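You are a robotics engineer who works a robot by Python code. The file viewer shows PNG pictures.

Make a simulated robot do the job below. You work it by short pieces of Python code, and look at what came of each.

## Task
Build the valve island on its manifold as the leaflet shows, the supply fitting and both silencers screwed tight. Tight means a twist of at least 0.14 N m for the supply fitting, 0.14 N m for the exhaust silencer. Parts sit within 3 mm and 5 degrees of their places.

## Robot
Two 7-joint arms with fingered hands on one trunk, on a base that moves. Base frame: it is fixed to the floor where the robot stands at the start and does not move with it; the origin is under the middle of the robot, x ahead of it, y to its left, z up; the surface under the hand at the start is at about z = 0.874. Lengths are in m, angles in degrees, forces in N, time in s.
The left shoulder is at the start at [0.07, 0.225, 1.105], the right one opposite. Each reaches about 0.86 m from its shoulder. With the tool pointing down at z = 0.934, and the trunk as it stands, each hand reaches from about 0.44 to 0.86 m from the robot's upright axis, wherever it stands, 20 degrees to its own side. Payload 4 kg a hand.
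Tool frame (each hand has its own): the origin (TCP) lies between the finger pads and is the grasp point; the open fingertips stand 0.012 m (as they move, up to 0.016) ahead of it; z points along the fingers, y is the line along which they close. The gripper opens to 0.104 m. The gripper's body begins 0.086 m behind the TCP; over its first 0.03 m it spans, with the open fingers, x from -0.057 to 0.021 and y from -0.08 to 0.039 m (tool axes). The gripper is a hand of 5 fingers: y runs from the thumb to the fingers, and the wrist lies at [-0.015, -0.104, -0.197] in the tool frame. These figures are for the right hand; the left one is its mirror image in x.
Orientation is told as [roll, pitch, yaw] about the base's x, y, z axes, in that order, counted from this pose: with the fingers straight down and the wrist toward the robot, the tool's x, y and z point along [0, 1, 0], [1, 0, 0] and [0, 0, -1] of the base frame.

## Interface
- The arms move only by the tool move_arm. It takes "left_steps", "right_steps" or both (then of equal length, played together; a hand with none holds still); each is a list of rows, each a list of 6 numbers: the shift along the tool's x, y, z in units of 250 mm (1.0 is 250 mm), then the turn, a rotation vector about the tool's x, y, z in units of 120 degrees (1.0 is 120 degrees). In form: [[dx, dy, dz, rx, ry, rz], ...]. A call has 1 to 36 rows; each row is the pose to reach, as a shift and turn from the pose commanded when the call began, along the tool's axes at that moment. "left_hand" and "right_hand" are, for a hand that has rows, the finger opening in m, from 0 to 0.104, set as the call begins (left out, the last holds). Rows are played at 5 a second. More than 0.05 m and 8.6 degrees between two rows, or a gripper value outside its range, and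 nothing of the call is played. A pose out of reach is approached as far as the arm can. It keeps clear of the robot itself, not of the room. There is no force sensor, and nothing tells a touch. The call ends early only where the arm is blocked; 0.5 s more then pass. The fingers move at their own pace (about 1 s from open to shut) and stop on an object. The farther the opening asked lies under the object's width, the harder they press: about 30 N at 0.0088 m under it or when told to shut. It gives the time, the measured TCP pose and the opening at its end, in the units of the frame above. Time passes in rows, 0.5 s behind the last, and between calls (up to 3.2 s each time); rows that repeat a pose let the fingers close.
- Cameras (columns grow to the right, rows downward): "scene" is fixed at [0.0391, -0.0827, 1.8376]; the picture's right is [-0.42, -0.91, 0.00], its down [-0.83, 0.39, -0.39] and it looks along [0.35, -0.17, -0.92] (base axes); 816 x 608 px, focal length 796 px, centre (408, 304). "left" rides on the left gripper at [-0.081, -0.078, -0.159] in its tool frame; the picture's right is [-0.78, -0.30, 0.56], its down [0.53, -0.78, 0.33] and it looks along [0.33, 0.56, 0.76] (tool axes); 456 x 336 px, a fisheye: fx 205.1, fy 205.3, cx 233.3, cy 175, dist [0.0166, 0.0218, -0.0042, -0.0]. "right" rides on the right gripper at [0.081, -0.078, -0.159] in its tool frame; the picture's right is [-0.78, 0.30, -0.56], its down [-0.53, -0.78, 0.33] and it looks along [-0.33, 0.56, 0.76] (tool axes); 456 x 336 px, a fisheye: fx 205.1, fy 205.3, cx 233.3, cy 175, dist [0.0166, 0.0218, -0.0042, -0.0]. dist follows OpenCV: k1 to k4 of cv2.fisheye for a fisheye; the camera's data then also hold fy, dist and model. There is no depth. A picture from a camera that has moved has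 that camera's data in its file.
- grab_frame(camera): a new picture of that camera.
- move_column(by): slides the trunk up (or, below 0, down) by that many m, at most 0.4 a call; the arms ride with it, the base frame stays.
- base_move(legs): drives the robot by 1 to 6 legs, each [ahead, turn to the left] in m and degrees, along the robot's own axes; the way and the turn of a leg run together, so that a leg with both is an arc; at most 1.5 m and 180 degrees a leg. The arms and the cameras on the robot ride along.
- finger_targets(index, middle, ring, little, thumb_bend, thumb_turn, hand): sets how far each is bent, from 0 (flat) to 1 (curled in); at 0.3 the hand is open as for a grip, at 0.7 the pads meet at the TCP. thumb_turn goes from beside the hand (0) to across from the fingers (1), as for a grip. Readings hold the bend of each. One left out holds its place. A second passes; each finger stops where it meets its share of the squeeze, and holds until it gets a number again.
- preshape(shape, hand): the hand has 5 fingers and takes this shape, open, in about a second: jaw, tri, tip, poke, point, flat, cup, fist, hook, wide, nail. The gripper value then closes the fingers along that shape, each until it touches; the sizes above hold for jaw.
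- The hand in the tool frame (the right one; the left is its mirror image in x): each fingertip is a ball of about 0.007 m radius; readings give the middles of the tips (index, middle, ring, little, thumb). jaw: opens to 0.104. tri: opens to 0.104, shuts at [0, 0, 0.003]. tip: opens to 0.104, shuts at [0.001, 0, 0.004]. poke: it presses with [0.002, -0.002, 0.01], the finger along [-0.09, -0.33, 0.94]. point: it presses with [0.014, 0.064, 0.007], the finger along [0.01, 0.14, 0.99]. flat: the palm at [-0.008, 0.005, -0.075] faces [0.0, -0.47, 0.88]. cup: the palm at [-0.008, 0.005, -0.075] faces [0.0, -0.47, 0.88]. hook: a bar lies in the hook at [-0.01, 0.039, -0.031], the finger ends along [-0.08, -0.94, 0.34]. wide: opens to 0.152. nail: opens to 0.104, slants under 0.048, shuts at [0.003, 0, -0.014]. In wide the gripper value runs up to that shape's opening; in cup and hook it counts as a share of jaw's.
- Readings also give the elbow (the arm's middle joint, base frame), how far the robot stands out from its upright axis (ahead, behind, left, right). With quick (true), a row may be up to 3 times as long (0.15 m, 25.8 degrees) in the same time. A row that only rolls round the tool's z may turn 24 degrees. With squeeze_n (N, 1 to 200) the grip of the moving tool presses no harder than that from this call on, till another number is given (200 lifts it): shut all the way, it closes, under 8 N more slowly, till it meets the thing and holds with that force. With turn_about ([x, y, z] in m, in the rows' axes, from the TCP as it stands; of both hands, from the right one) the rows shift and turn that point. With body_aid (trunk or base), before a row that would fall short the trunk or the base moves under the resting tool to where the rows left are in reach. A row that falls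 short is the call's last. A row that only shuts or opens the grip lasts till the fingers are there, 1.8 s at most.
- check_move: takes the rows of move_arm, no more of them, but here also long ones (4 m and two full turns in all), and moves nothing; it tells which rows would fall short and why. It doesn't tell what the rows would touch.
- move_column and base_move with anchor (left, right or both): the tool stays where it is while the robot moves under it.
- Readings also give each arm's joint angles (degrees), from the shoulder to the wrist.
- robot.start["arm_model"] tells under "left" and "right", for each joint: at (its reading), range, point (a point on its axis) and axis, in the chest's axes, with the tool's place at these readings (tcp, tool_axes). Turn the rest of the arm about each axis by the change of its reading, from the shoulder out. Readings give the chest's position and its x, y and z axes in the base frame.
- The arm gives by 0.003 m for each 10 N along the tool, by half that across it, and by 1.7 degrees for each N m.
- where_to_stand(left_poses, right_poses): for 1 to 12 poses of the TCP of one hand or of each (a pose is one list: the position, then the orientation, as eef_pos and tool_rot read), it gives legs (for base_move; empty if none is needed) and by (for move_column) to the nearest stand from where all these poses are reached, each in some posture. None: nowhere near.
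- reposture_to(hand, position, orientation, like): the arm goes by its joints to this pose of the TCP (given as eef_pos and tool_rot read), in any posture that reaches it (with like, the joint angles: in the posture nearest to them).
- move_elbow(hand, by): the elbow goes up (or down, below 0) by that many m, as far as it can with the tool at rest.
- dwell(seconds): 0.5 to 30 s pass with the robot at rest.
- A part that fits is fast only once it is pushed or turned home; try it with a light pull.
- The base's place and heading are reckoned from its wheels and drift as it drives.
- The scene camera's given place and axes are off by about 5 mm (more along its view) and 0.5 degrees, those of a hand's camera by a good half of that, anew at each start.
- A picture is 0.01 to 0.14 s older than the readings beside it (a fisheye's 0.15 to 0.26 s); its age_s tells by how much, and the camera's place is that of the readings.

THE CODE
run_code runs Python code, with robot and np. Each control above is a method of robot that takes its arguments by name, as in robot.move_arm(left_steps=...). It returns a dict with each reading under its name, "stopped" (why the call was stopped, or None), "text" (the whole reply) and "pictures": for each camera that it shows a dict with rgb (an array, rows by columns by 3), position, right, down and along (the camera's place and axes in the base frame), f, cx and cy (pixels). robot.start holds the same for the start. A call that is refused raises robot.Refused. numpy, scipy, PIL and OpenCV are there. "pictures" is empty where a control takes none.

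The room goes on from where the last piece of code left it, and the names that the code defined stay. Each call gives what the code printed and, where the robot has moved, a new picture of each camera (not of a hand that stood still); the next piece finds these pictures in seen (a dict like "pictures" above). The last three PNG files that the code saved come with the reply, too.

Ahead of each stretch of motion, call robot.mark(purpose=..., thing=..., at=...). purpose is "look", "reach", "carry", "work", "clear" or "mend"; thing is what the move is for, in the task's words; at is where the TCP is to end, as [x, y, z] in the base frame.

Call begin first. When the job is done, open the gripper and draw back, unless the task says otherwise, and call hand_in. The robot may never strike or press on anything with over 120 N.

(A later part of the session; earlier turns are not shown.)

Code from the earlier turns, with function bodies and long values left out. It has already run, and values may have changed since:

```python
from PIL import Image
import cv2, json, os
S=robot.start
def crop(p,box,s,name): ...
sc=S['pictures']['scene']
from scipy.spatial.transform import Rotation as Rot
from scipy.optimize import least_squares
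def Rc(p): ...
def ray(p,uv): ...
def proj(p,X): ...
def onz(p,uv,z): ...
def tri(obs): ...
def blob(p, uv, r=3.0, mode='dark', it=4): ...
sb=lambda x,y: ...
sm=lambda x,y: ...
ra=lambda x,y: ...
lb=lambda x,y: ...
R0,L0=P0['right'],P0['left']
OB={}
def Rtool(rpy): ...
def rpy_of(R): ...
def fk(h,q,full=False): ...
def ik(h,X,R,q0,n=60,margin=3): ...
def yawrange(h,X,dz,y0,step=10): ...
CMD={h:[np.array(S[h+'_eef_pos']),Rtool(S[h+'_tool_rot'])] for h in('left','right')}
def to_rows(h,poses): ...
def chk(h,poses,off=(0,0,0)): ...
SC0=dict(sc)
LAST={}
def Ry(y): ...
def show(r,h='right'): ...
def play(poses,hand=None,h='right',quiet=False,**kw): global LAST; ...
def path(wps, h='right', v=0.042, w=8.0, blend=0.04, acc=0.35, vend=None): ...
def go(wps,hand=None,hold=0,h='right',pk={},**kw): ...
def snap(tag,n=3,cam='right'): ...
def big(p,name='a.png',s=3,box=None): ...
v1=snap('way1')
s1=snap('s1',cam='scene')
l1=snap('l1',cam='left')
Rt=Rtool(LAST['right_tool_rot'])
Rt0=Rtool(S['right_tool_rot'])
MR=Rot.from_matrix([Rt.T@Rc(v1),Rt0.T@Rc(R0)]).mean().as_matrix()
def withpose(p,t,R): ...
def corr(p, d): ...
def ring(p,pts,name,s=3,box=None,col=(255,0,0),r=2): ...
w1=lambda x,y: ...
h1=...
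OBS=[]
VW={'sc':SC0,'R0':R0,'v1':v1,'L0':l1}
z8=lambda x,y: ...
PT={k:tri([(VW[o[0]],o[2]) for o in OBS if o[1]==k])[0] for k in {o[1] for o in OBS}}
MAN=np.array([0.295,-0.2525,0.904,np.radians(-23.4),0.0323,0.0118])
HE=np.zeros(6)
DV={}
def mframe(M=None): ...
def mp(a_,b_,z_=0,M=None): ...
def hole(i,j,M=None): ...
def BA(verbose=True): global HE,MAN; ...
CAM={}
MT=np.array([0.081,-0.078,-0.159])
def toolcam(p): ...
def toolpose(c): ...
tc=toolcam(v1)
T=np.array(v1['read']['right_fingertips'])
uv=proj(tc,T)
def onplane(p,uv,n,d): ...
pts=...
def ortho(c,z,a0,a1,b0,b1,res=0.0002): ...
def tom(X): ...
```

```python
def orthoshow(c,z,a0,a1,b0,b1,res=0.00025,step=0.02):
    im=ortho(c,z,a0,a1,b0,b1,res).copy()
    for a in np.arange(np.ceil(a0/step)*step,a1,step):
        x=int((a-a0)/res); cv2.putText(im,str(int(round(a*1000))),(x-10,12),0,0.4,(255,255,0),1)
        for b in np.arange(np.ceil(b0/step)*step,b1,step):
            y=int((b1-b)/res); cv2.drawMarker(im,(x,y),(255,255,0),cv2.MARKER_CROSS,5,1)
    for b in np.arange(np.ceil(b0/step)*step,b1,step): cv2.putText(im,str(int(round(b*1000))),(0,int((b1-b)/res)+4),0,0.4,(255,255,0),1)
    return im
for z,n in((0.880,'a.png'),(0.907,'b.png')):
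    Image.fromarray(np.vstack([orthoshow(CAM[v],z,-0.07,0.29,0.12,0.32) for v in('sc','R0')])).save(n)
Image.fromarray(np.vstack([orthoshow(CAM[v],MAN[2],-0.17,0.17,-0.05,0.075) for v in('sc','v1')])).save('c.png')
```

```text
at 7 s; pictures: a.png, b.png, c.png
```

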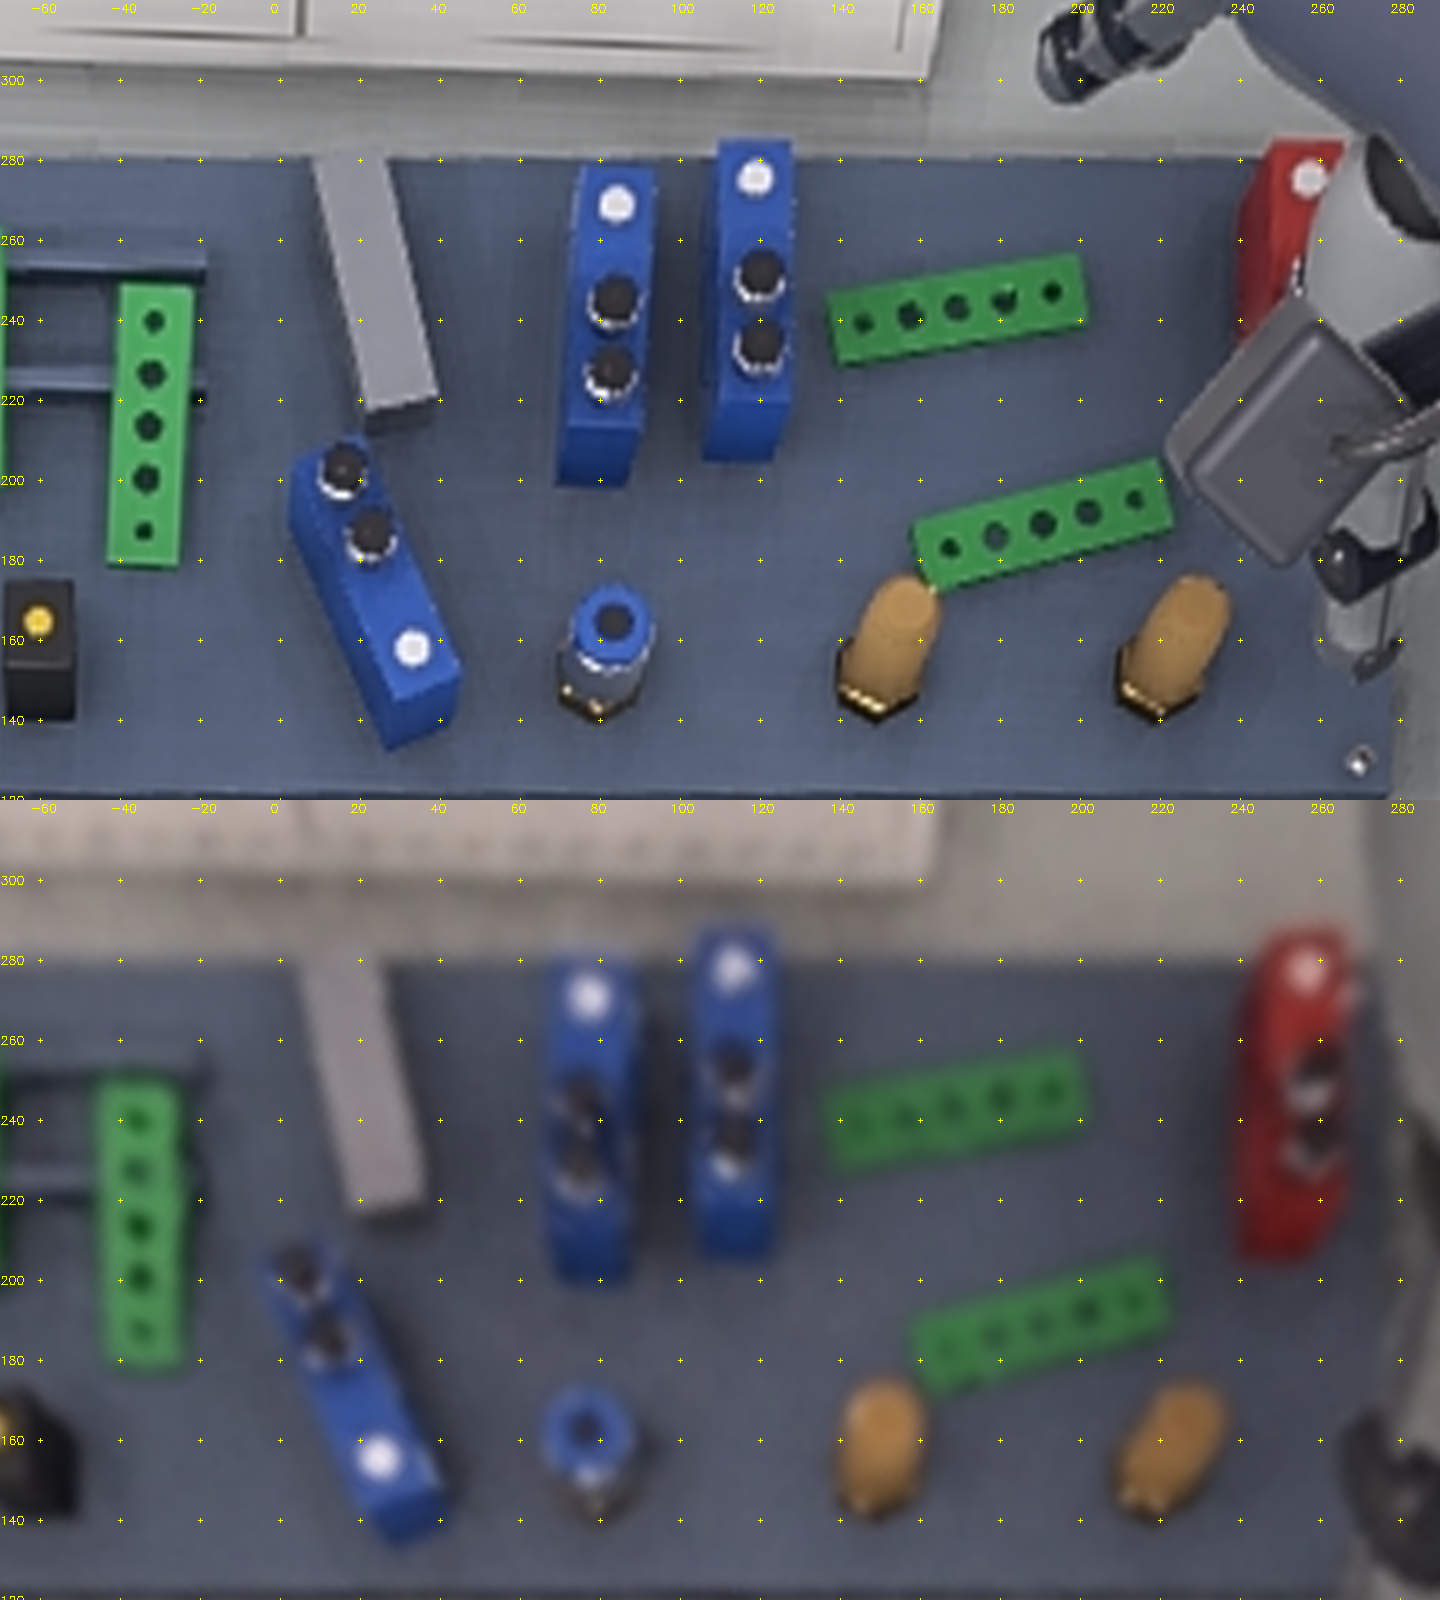

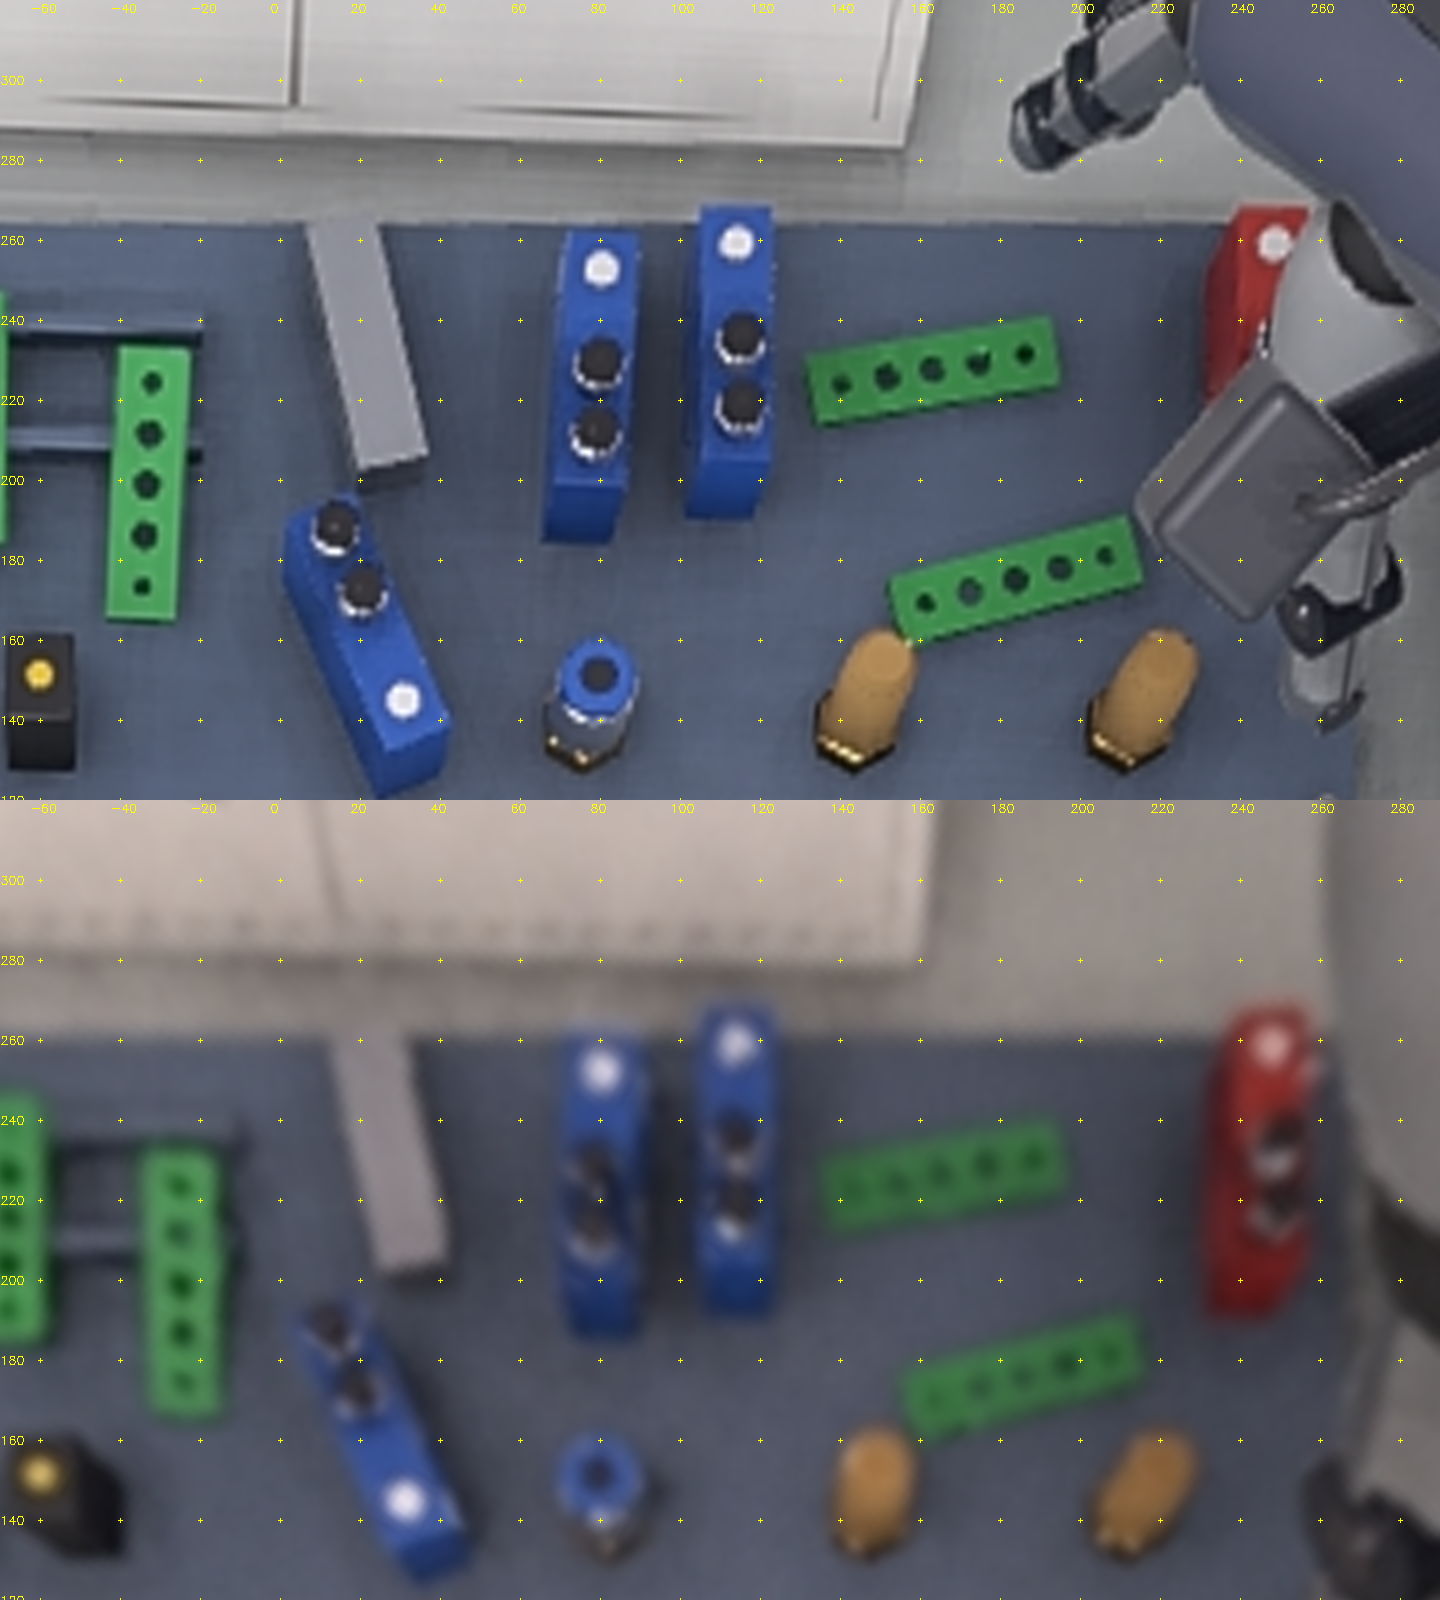

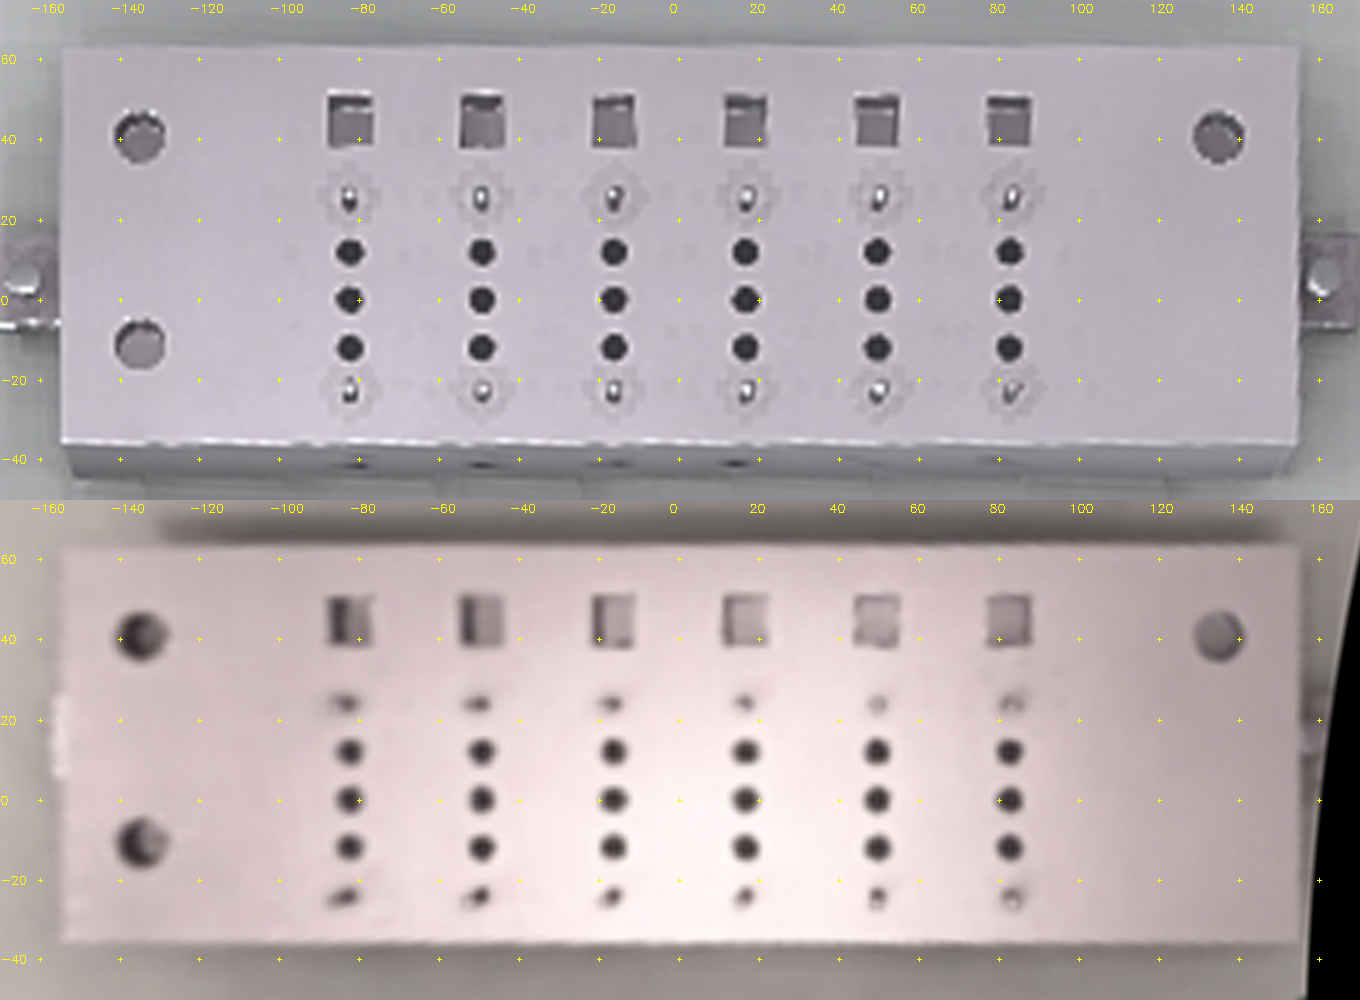

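```python
def tcp_for(X,yaw,loc):  # TCP that puts the tool point loc at X
    return np.array(X)-Ry(yaw)@np.array(loc)
NAIL=np.array([0.003,-0.0005,-0.004])
G=(PT['g10']+PT['g11'])/2; yw=np.degrees(MAN[3])+90
T=tcp_for([G[0],G[1],0.8825],yw,NAIL); print(T,yw)
robot.mark(purpose='reach',thing='gasket',at=list(map(float,T)))
go([(*(T+[0,0,0.06]),yw),(*(T+[0,0,0.022]),yw)],hand=0.031)
v2=snap('hover_g1'); s2=snap('s2',cam='scene'); l2=snap('l2',cam='left')
big(v2,'a.png',8,(160,130,320,270)); big(s2,'b.png',8,(290,130,450,260)); big(l2,'c.png',8,(356,150,456,270))
```

```text
[ 0.5636 -0.235   0.8785] 66.61149998481262
t 9.6 pos [0.5638, -0.2345, 0.8997] rot [0.0, -0.1, 66.6] gap 0.0313 stopped None
  cmd [ 0.5636 -0.235   0.9005] [ 0.    0.   66.61] tips [0.002, 0.0231, -0.0141] [0.0022, -0.0227, -0.0155] q [26.7, 21.3, -13.7, 64.1, 59.5, -73.0, -70.5]
at 10 s; pictures: scene, right, a.png, b.png, c.png
```

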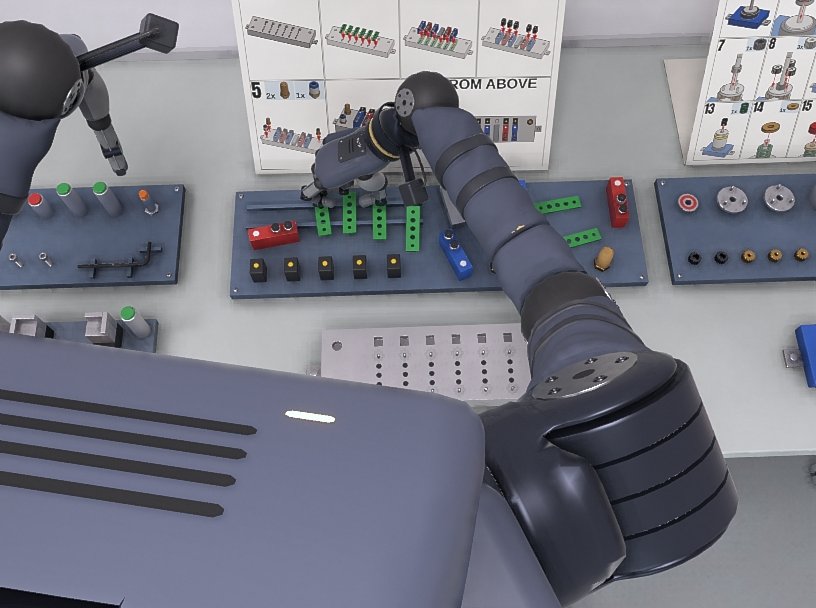

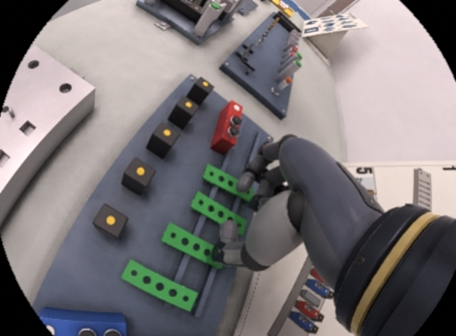

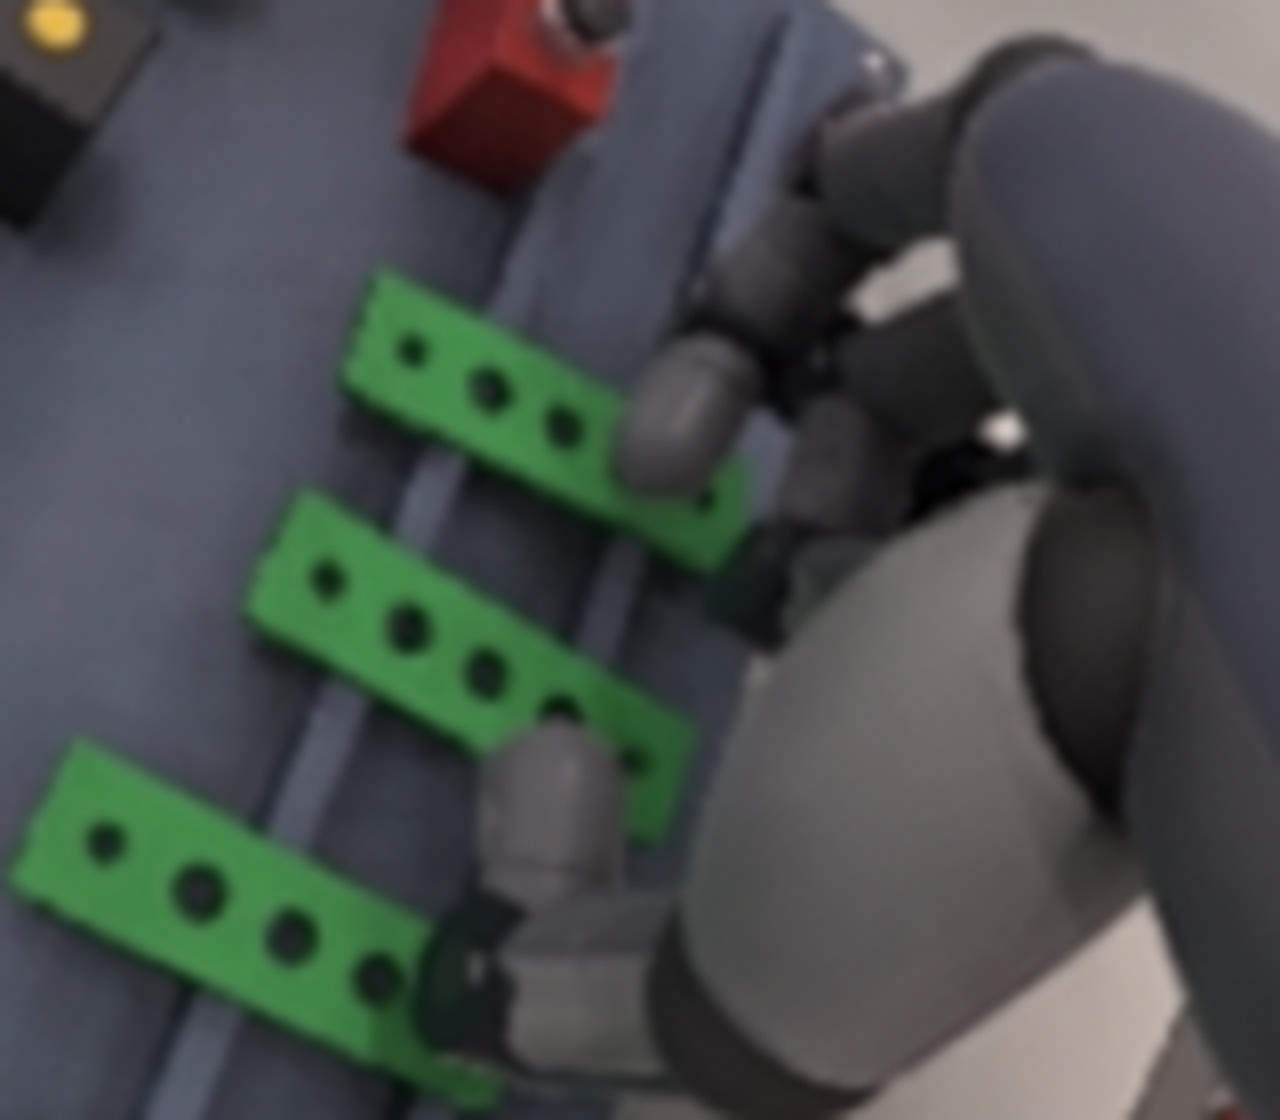

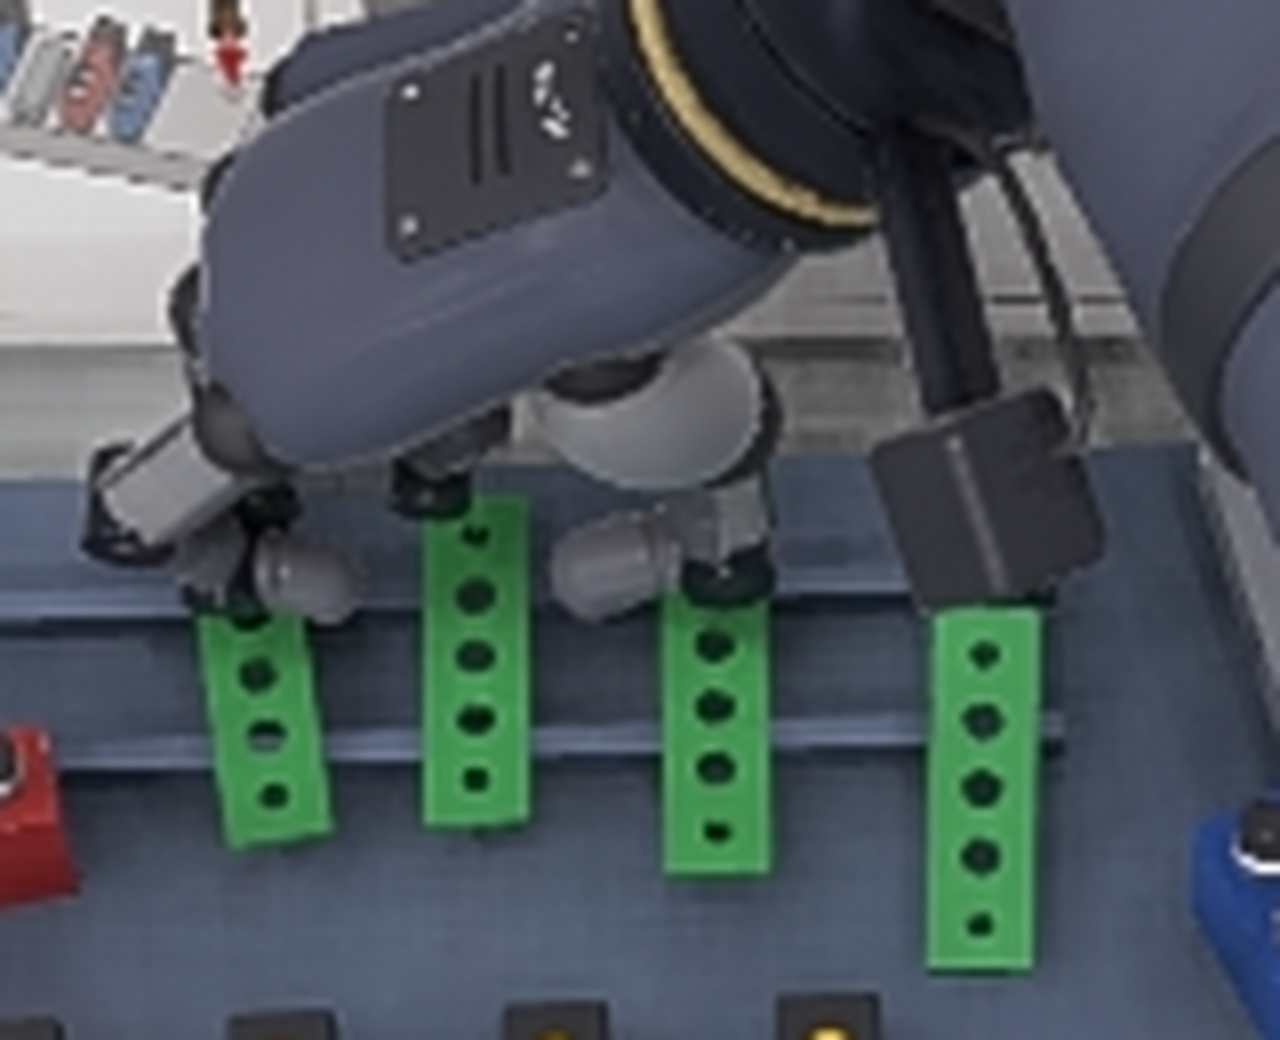

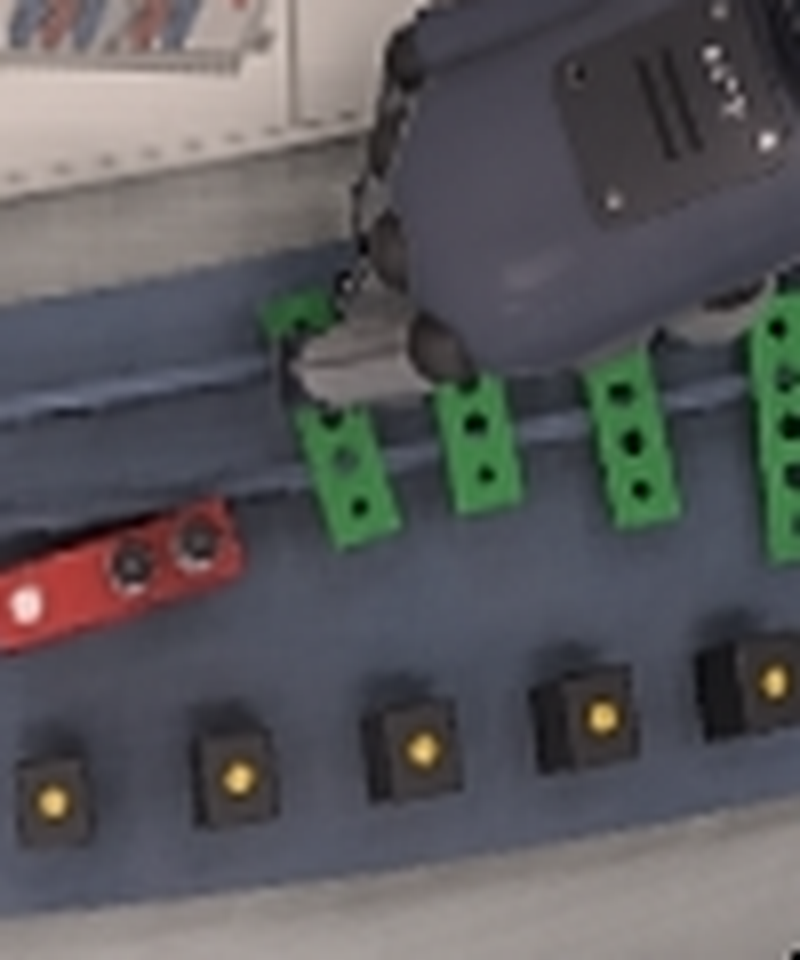

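```python
def addview(name,p,feats,init=None,tol=2.5):
    VW[name]=p; c=init or corr(p,HE)
    for k,(mode,rad,sig) in feats.items():
        X=PT[k]; uv0=proj(c,X); r=rad*c['f']/np.linalg.norm(X-c['position'])+1.0
        if not(5<uv0[0]<p['rgb'].shape[1]-5 and 5<uv0[1]<p['rgb'].shape[0]-5): continue
        uv=blob(p,uv0,r,mode)
        if np.linalg.norm(uv-uv0)<tol: OBS.append((name,k,uv,sig))
        else: print('skip',k,uv-uv0)
OBS=[o for o in OBS if not((o[0]=='v1' and o[1]=='g00') or (o[0]=='R0' and o[1]=='g20'))]
F={f'c{i}':('yellow',0.0042,0.2) for i in range(5)}
F.update({k:('ngreen',0.0028,0.3) for k in('g01','g11','g21','g31','g30')}); F['redA']=('white',0.004,0.4)
addview('v2',v2,F,tol=3)
BA()
c2=CAM['v2']; S2=dict(CAM['sc']); S2['rgb']=s2['rgb']
tp,tR=toolpose(c2); print('tool',tp,rpy_of(tR),'given cam tool',toolpose(corr(v2,HE))[0])
for n,us,uh in(('index',(322,587),(668,447)),('thumb',(595,572),(552,787)),('thumbIP',(728,580),(470,985)),('midDIP',(432,492),(755,590))):
    X,r=tri([(S2,(290+us[0]/8,130+us[1]/8)),(c2,(160+uh[0]/8,130+uh[1]/8))]); print(n,X,tR.T@(X-tp),r)
T_=np.array(v2['read']['right_fingertips']); print(T_)
def balls(c,Xs,r=0.007):
    pts=[]
    for t in Xs:
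        d=(t-c['position'])/np.linalg.norm(t-c['position']); e1=np.cross(d,[0.1,0,1]);e1/=np.linalg.norm(e1);e2=np.cross(d,e1)
        pts+=list(proj(c,t+r*np.array([np.cos(a)*e1+np.sin(a)*e2 for a in np.linspace(0,6.28,24)])))
    return pts
Xs=tp+T_[[0,4]]@tR.T
ring(c2,balls(c2,Xs),'a.png',10,(195,160,285,265),r=1); ring(S2,balls(S2,Xs),'b.png',12,(295,175,400,225),r=1)
for k in('g10','g11','g01','g21','g30','g31','c0','c4'): print(k,tom(PT[k])*1000,PT[k])
```

```text
skip c3 [-2.2338  2.0212]
skip c4 [-1.9776  2.5501]
MAN [ 0.2956 -0.251   0.8935] -23.423387087671728 [32.9947 11.985 ] sd [1.1014 1.2367 2.8372]
HE [ 1.1628  1.371  -0.623 ] [-0.0089  0.1561 -0.0982] sd [1.5647 1.6462 1.9748] [0.1627 0.166  0.1873]
sc [ 0.8191  2.4901 -8.1521] [-0.0309 -0.1774  0.3027] rms 0.07 []
R0 [-0.3789 -0.2361  0.4849] [ 0.0013 -0.1198 -0.0645] rms 0.12 []
v1 [ 0.0691  0.7301 -0.7058] [-0.0211  0.0588  0.0235] rms 0.07 []
L0 [1.1202 0.7079 1.6768] [0.1252 0.0493 0.0885] rms 0.06 []
v2 [ 0.3713 -0.3525  0.139 ] [0.0191 0.0615 0.0305] rms 0.16 [('redA', array([ 0.1, -0.6]))]
tool [ 0.5618 -0.2359  0.9012] [-0.1174 -0.141  66.7587] given cam tool [ 0.5613 -0.2363  0.9008]
index [ 0.5687 -0.214   0.9166] [ 0.0022  0.0229 -0.0154] [array([-0. , -0.2]), array([-0.3, -0.1])]
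thumb [ 0.5487 -0.2554  0.921 ] [ 0.0042 -0.023  -0.0198] [array([0. , 0.2]), array([0.3, 0.1])]
thumbIP [ 0.5392 -0.2753  0.9191] [ 0.0051 -0.0451 -0.0181] [array([-0. , -0.1]), array([-0.2, -0. ])]
midDIP [ 0.5681 -0.2351  0.9319] [-0.0056  0.0033 -0.0307] [array([-0. ,  0.2]), array([0.3, 0.1])]
[[ 0.002   0.0231 -0.0141]
 [-0.0093 -0.0037 -0.0478]
 [-0.0255 -0.0079 -0.0556]
 [-0.0352 -0.0078 -0.0618]
 [ 0.0022 -0.0227 -0.0155]]
g10 [-119.0793  261.9144   -6.1092] [ 0.5832 -0.2458  0.8874]
g11 [-119.0061  214.106    -6.163 ] [ 0.5393 -0.2269  0.8873]
g01 [-153.277   212.1751   -6.3422] [ 0.5512 -0.1947  0.8872]
g21 [-78.0262 202.8078  -6.3471] [ 0.5127 -0.26    0.8871]
g30 [-31.5709 233.7763  -3.3046] [ 0.5226 -0.3149  0.8902]
g31 [-34.1561 187.0837 -13.5351] [ 0.4808 -0.294   0.88  ]
c0 [-239.7388  151.3918   13.1431] [ 0.5298 -0.0912  0.9066]
c4 [-59.9828 151.3279  13.5023] [ 0.4583 -0.2561  0.907 ]
at 10 s; pictures: a.png, b.png
```

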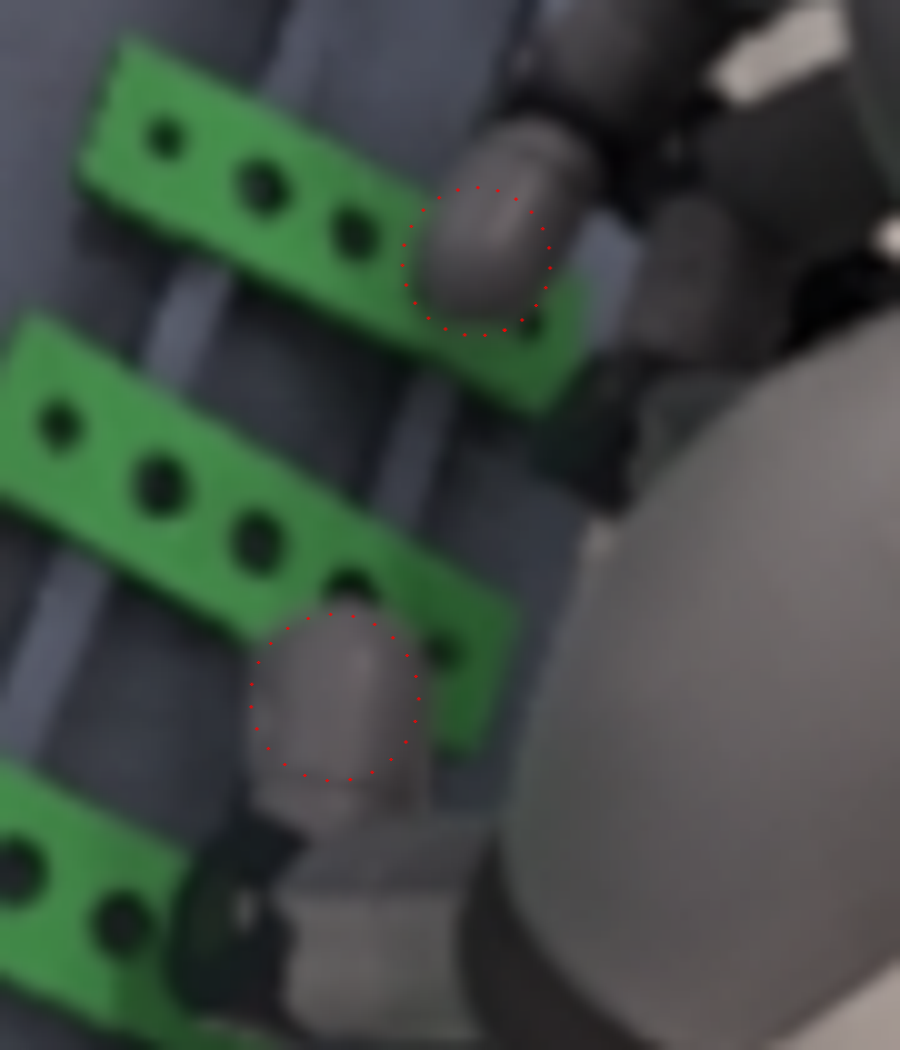

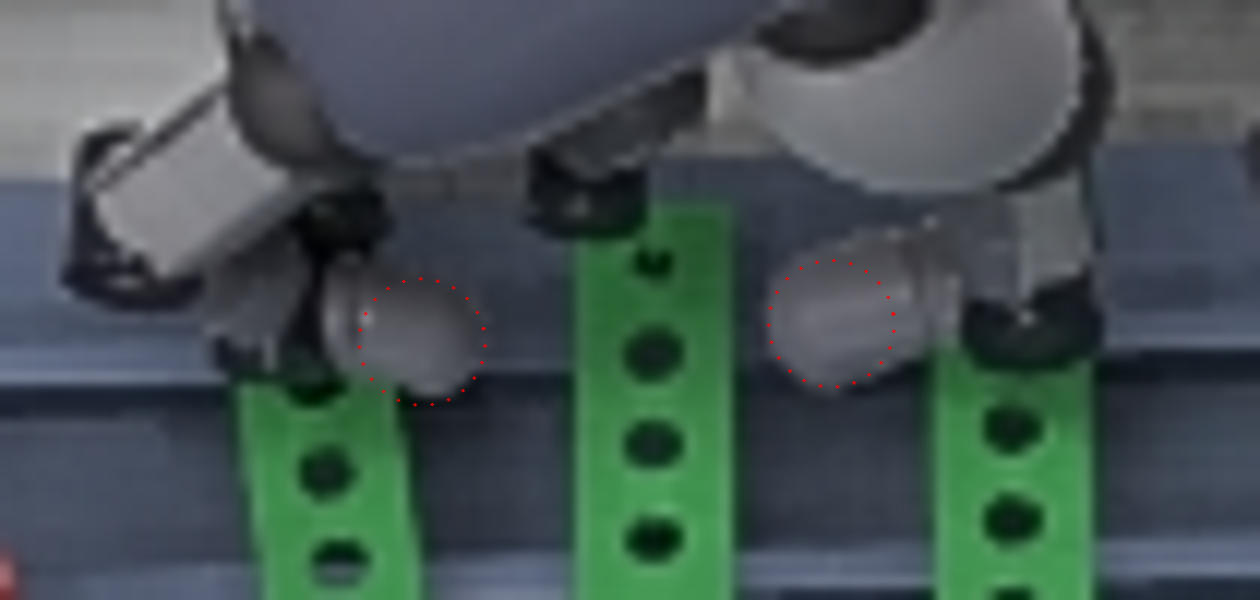

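```python
p=CMD['right'][0].copy()
go([(p[0],p[1],0.917,yw)])
r=robot.preshape(shape='tip',hand='right'); LAST=r; print(r['right_fingertips'])
go([(p[0],p[1],0.908,yw)],hand=0.029,hold=3)
v3=snap('hover_g1_tip'); s3=snap('s3',cam='scene')
print(LAST['right_fingertips'])
big(v3,'a.png',8,(160,130,320,270)); big(s3,'b.png',8,(290,130,450,260))
```

```text
t 10.4 pos [0.5633, -0.2347, 0.9164] rot [-0.1, -0.1, 66.6] gap 0.0313 stopped None
  cmd [ 0.5636 -0.235   0.917 ] [ 0.    0.   66.61] tips [0.002, 0.0231, -0.0141] [0.0022, -0.0227, -0.0155] q [26.5, 22.1, -13.5, 67.4, 59.5, -74.8, -68.0]
[[-0.0003, 0.0567, 0.003], [-0.0093, -0.0037, -0.0478], [-0.0255, -0.0079, -0.0556], [-0.0352, -0.0078, -0.0618], [0.001, -0.0584, 0.0014]]
t 12.6 pos [0.5637, -0.2363, 0.9088] rot [-0.1, 0.0, 66.6] gap 0.0355 stopped None
  cmd [ 0.5636 -0.235   0.908 ] [ 0.    0.   66.61] tips [0.0013, 0.0181, 0.0027] [0.0007, -0.0193, 0.0012] q [26.6, 21.7, -13.6, 65.6, 59.5, -73.8, -69.3]
[[0.0013, 0.0181, 0.0027], [-0.0083, -0.004, -0.0494], [-0.0259, -0.0062, -0.0557], [-0.0373, -0.0072, -0.0629], [0.0007, -0.0193, 0.0012]]
at 13 s; pictures: scene, right, a.png, b.png
```

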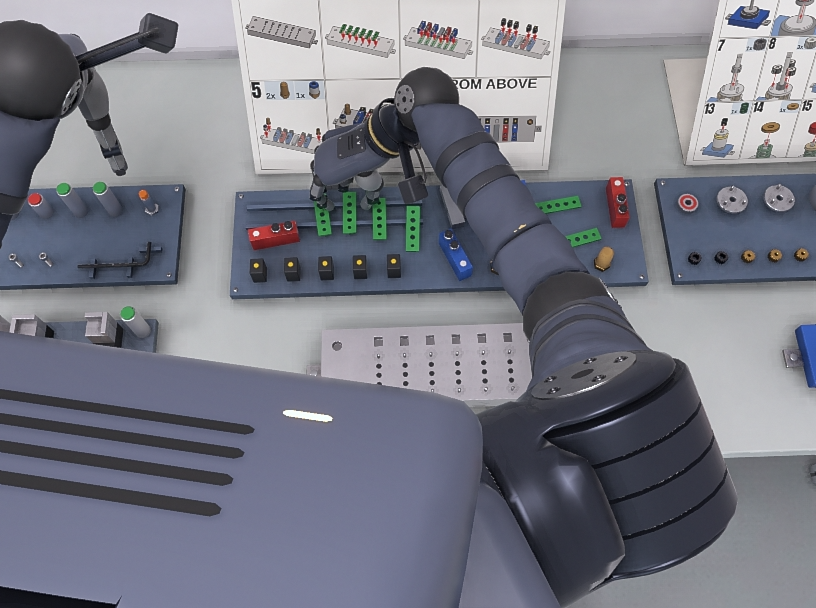

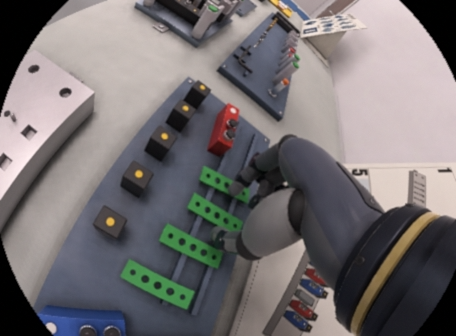

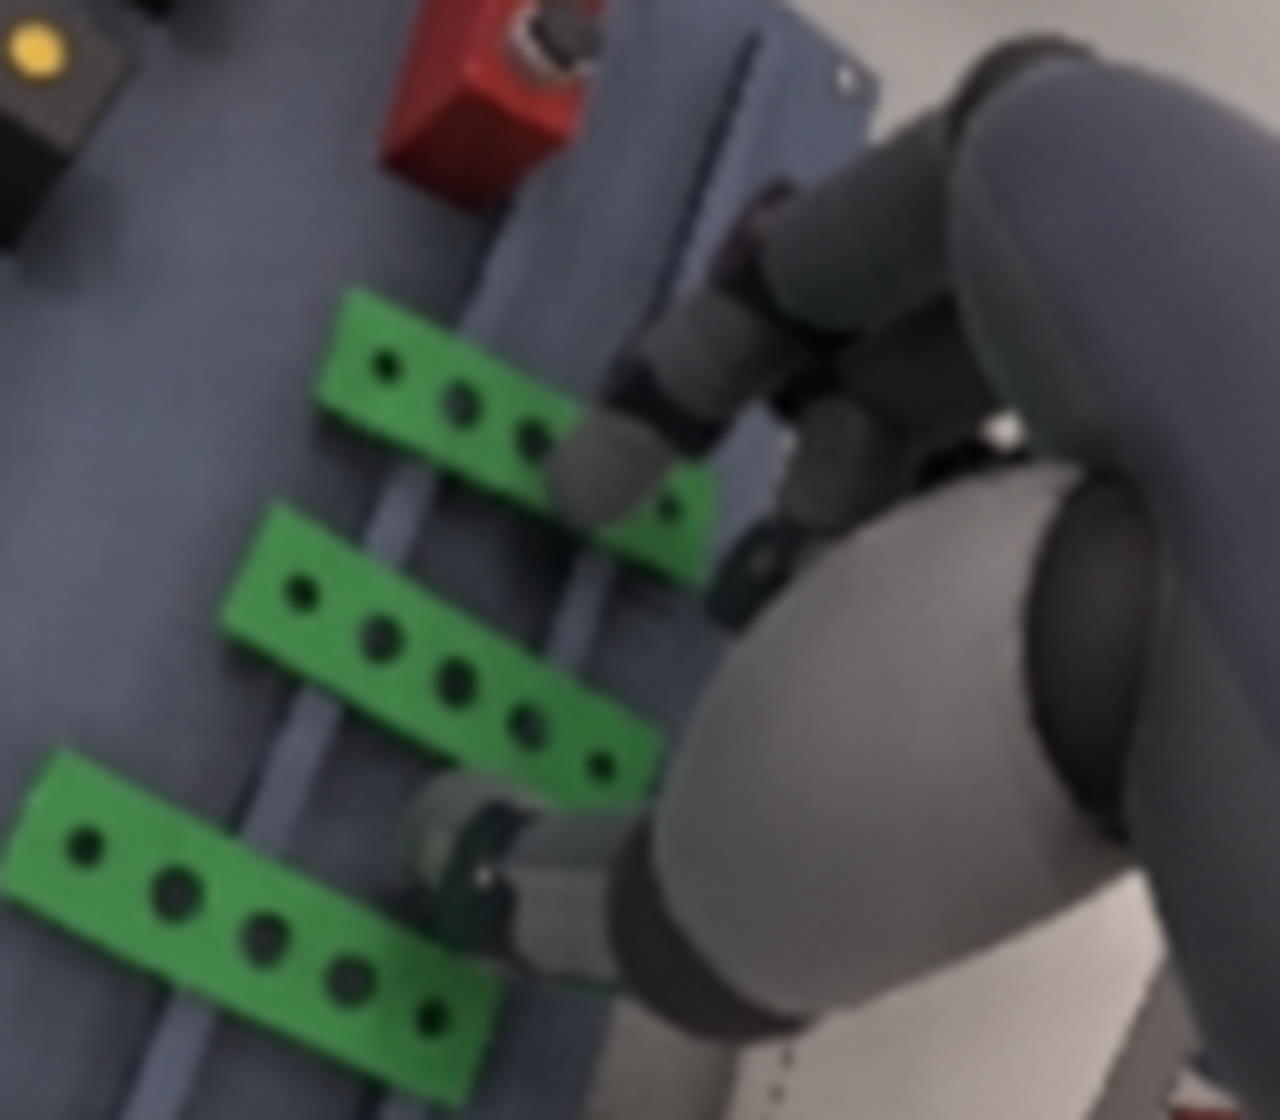

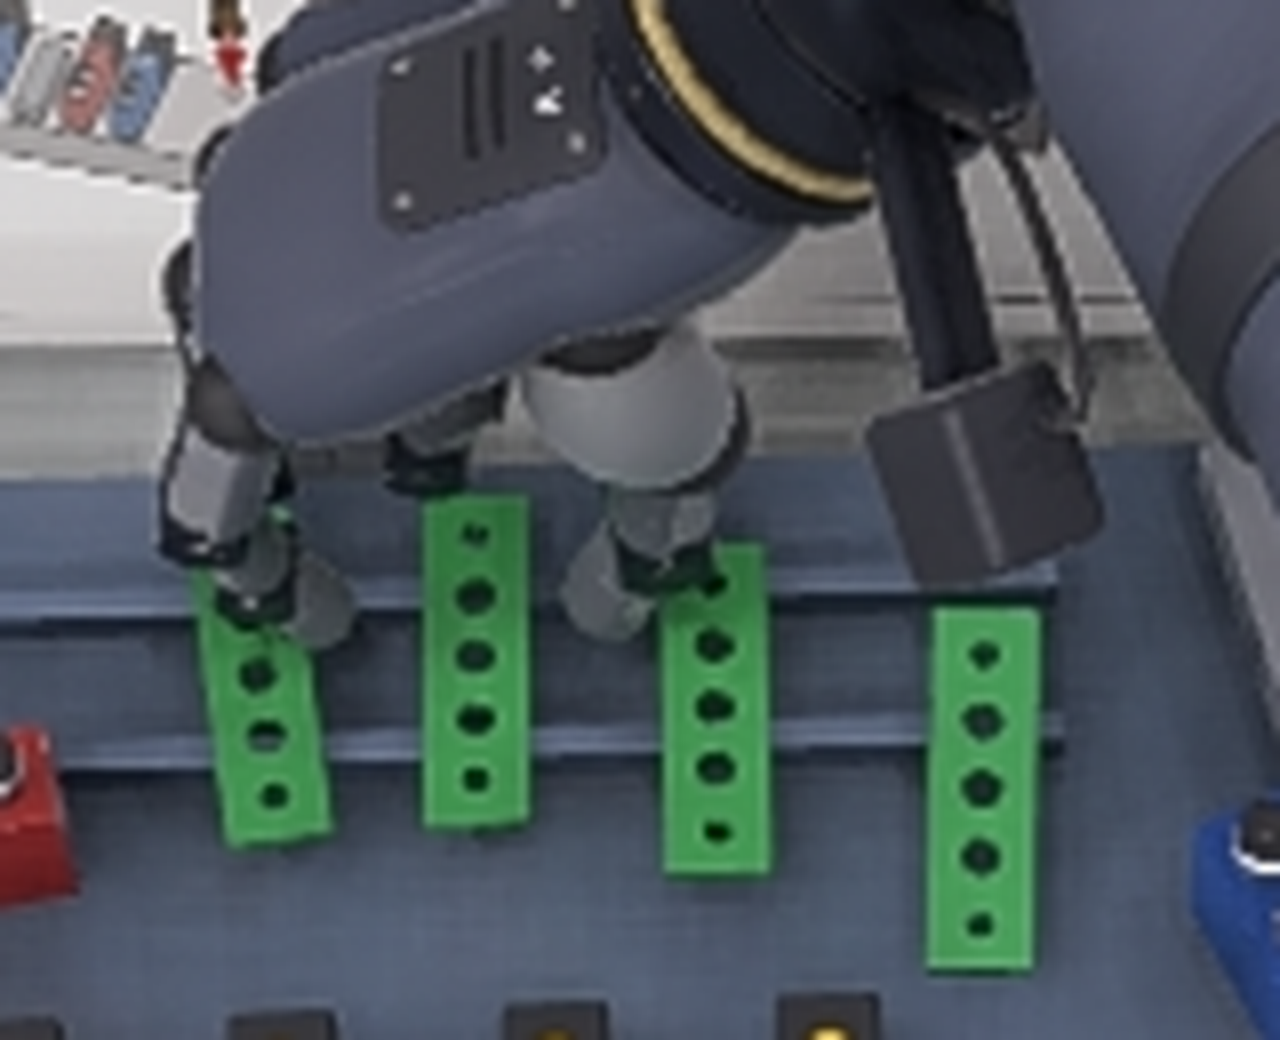

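```python
r=robot.grab_frame(camera='right'); print({k:v for k,v in r.items() if k!='pictures'})
v3=snap('hover_g1_tip'); s3=snap('s3',cam='scene'); print(v3['age_s'],v3['position'])
big(v3,'a.png',8,(160,130,320,270)); big(s3,'b.png',8,(290,130,450,260))
```

```text
{'stopped': None, 'text': 'taken', 'taken': ''}
0.2 [ 0.4563 -0.2752  1.0672]
at 13 s; pictures: a.png, b.png
```

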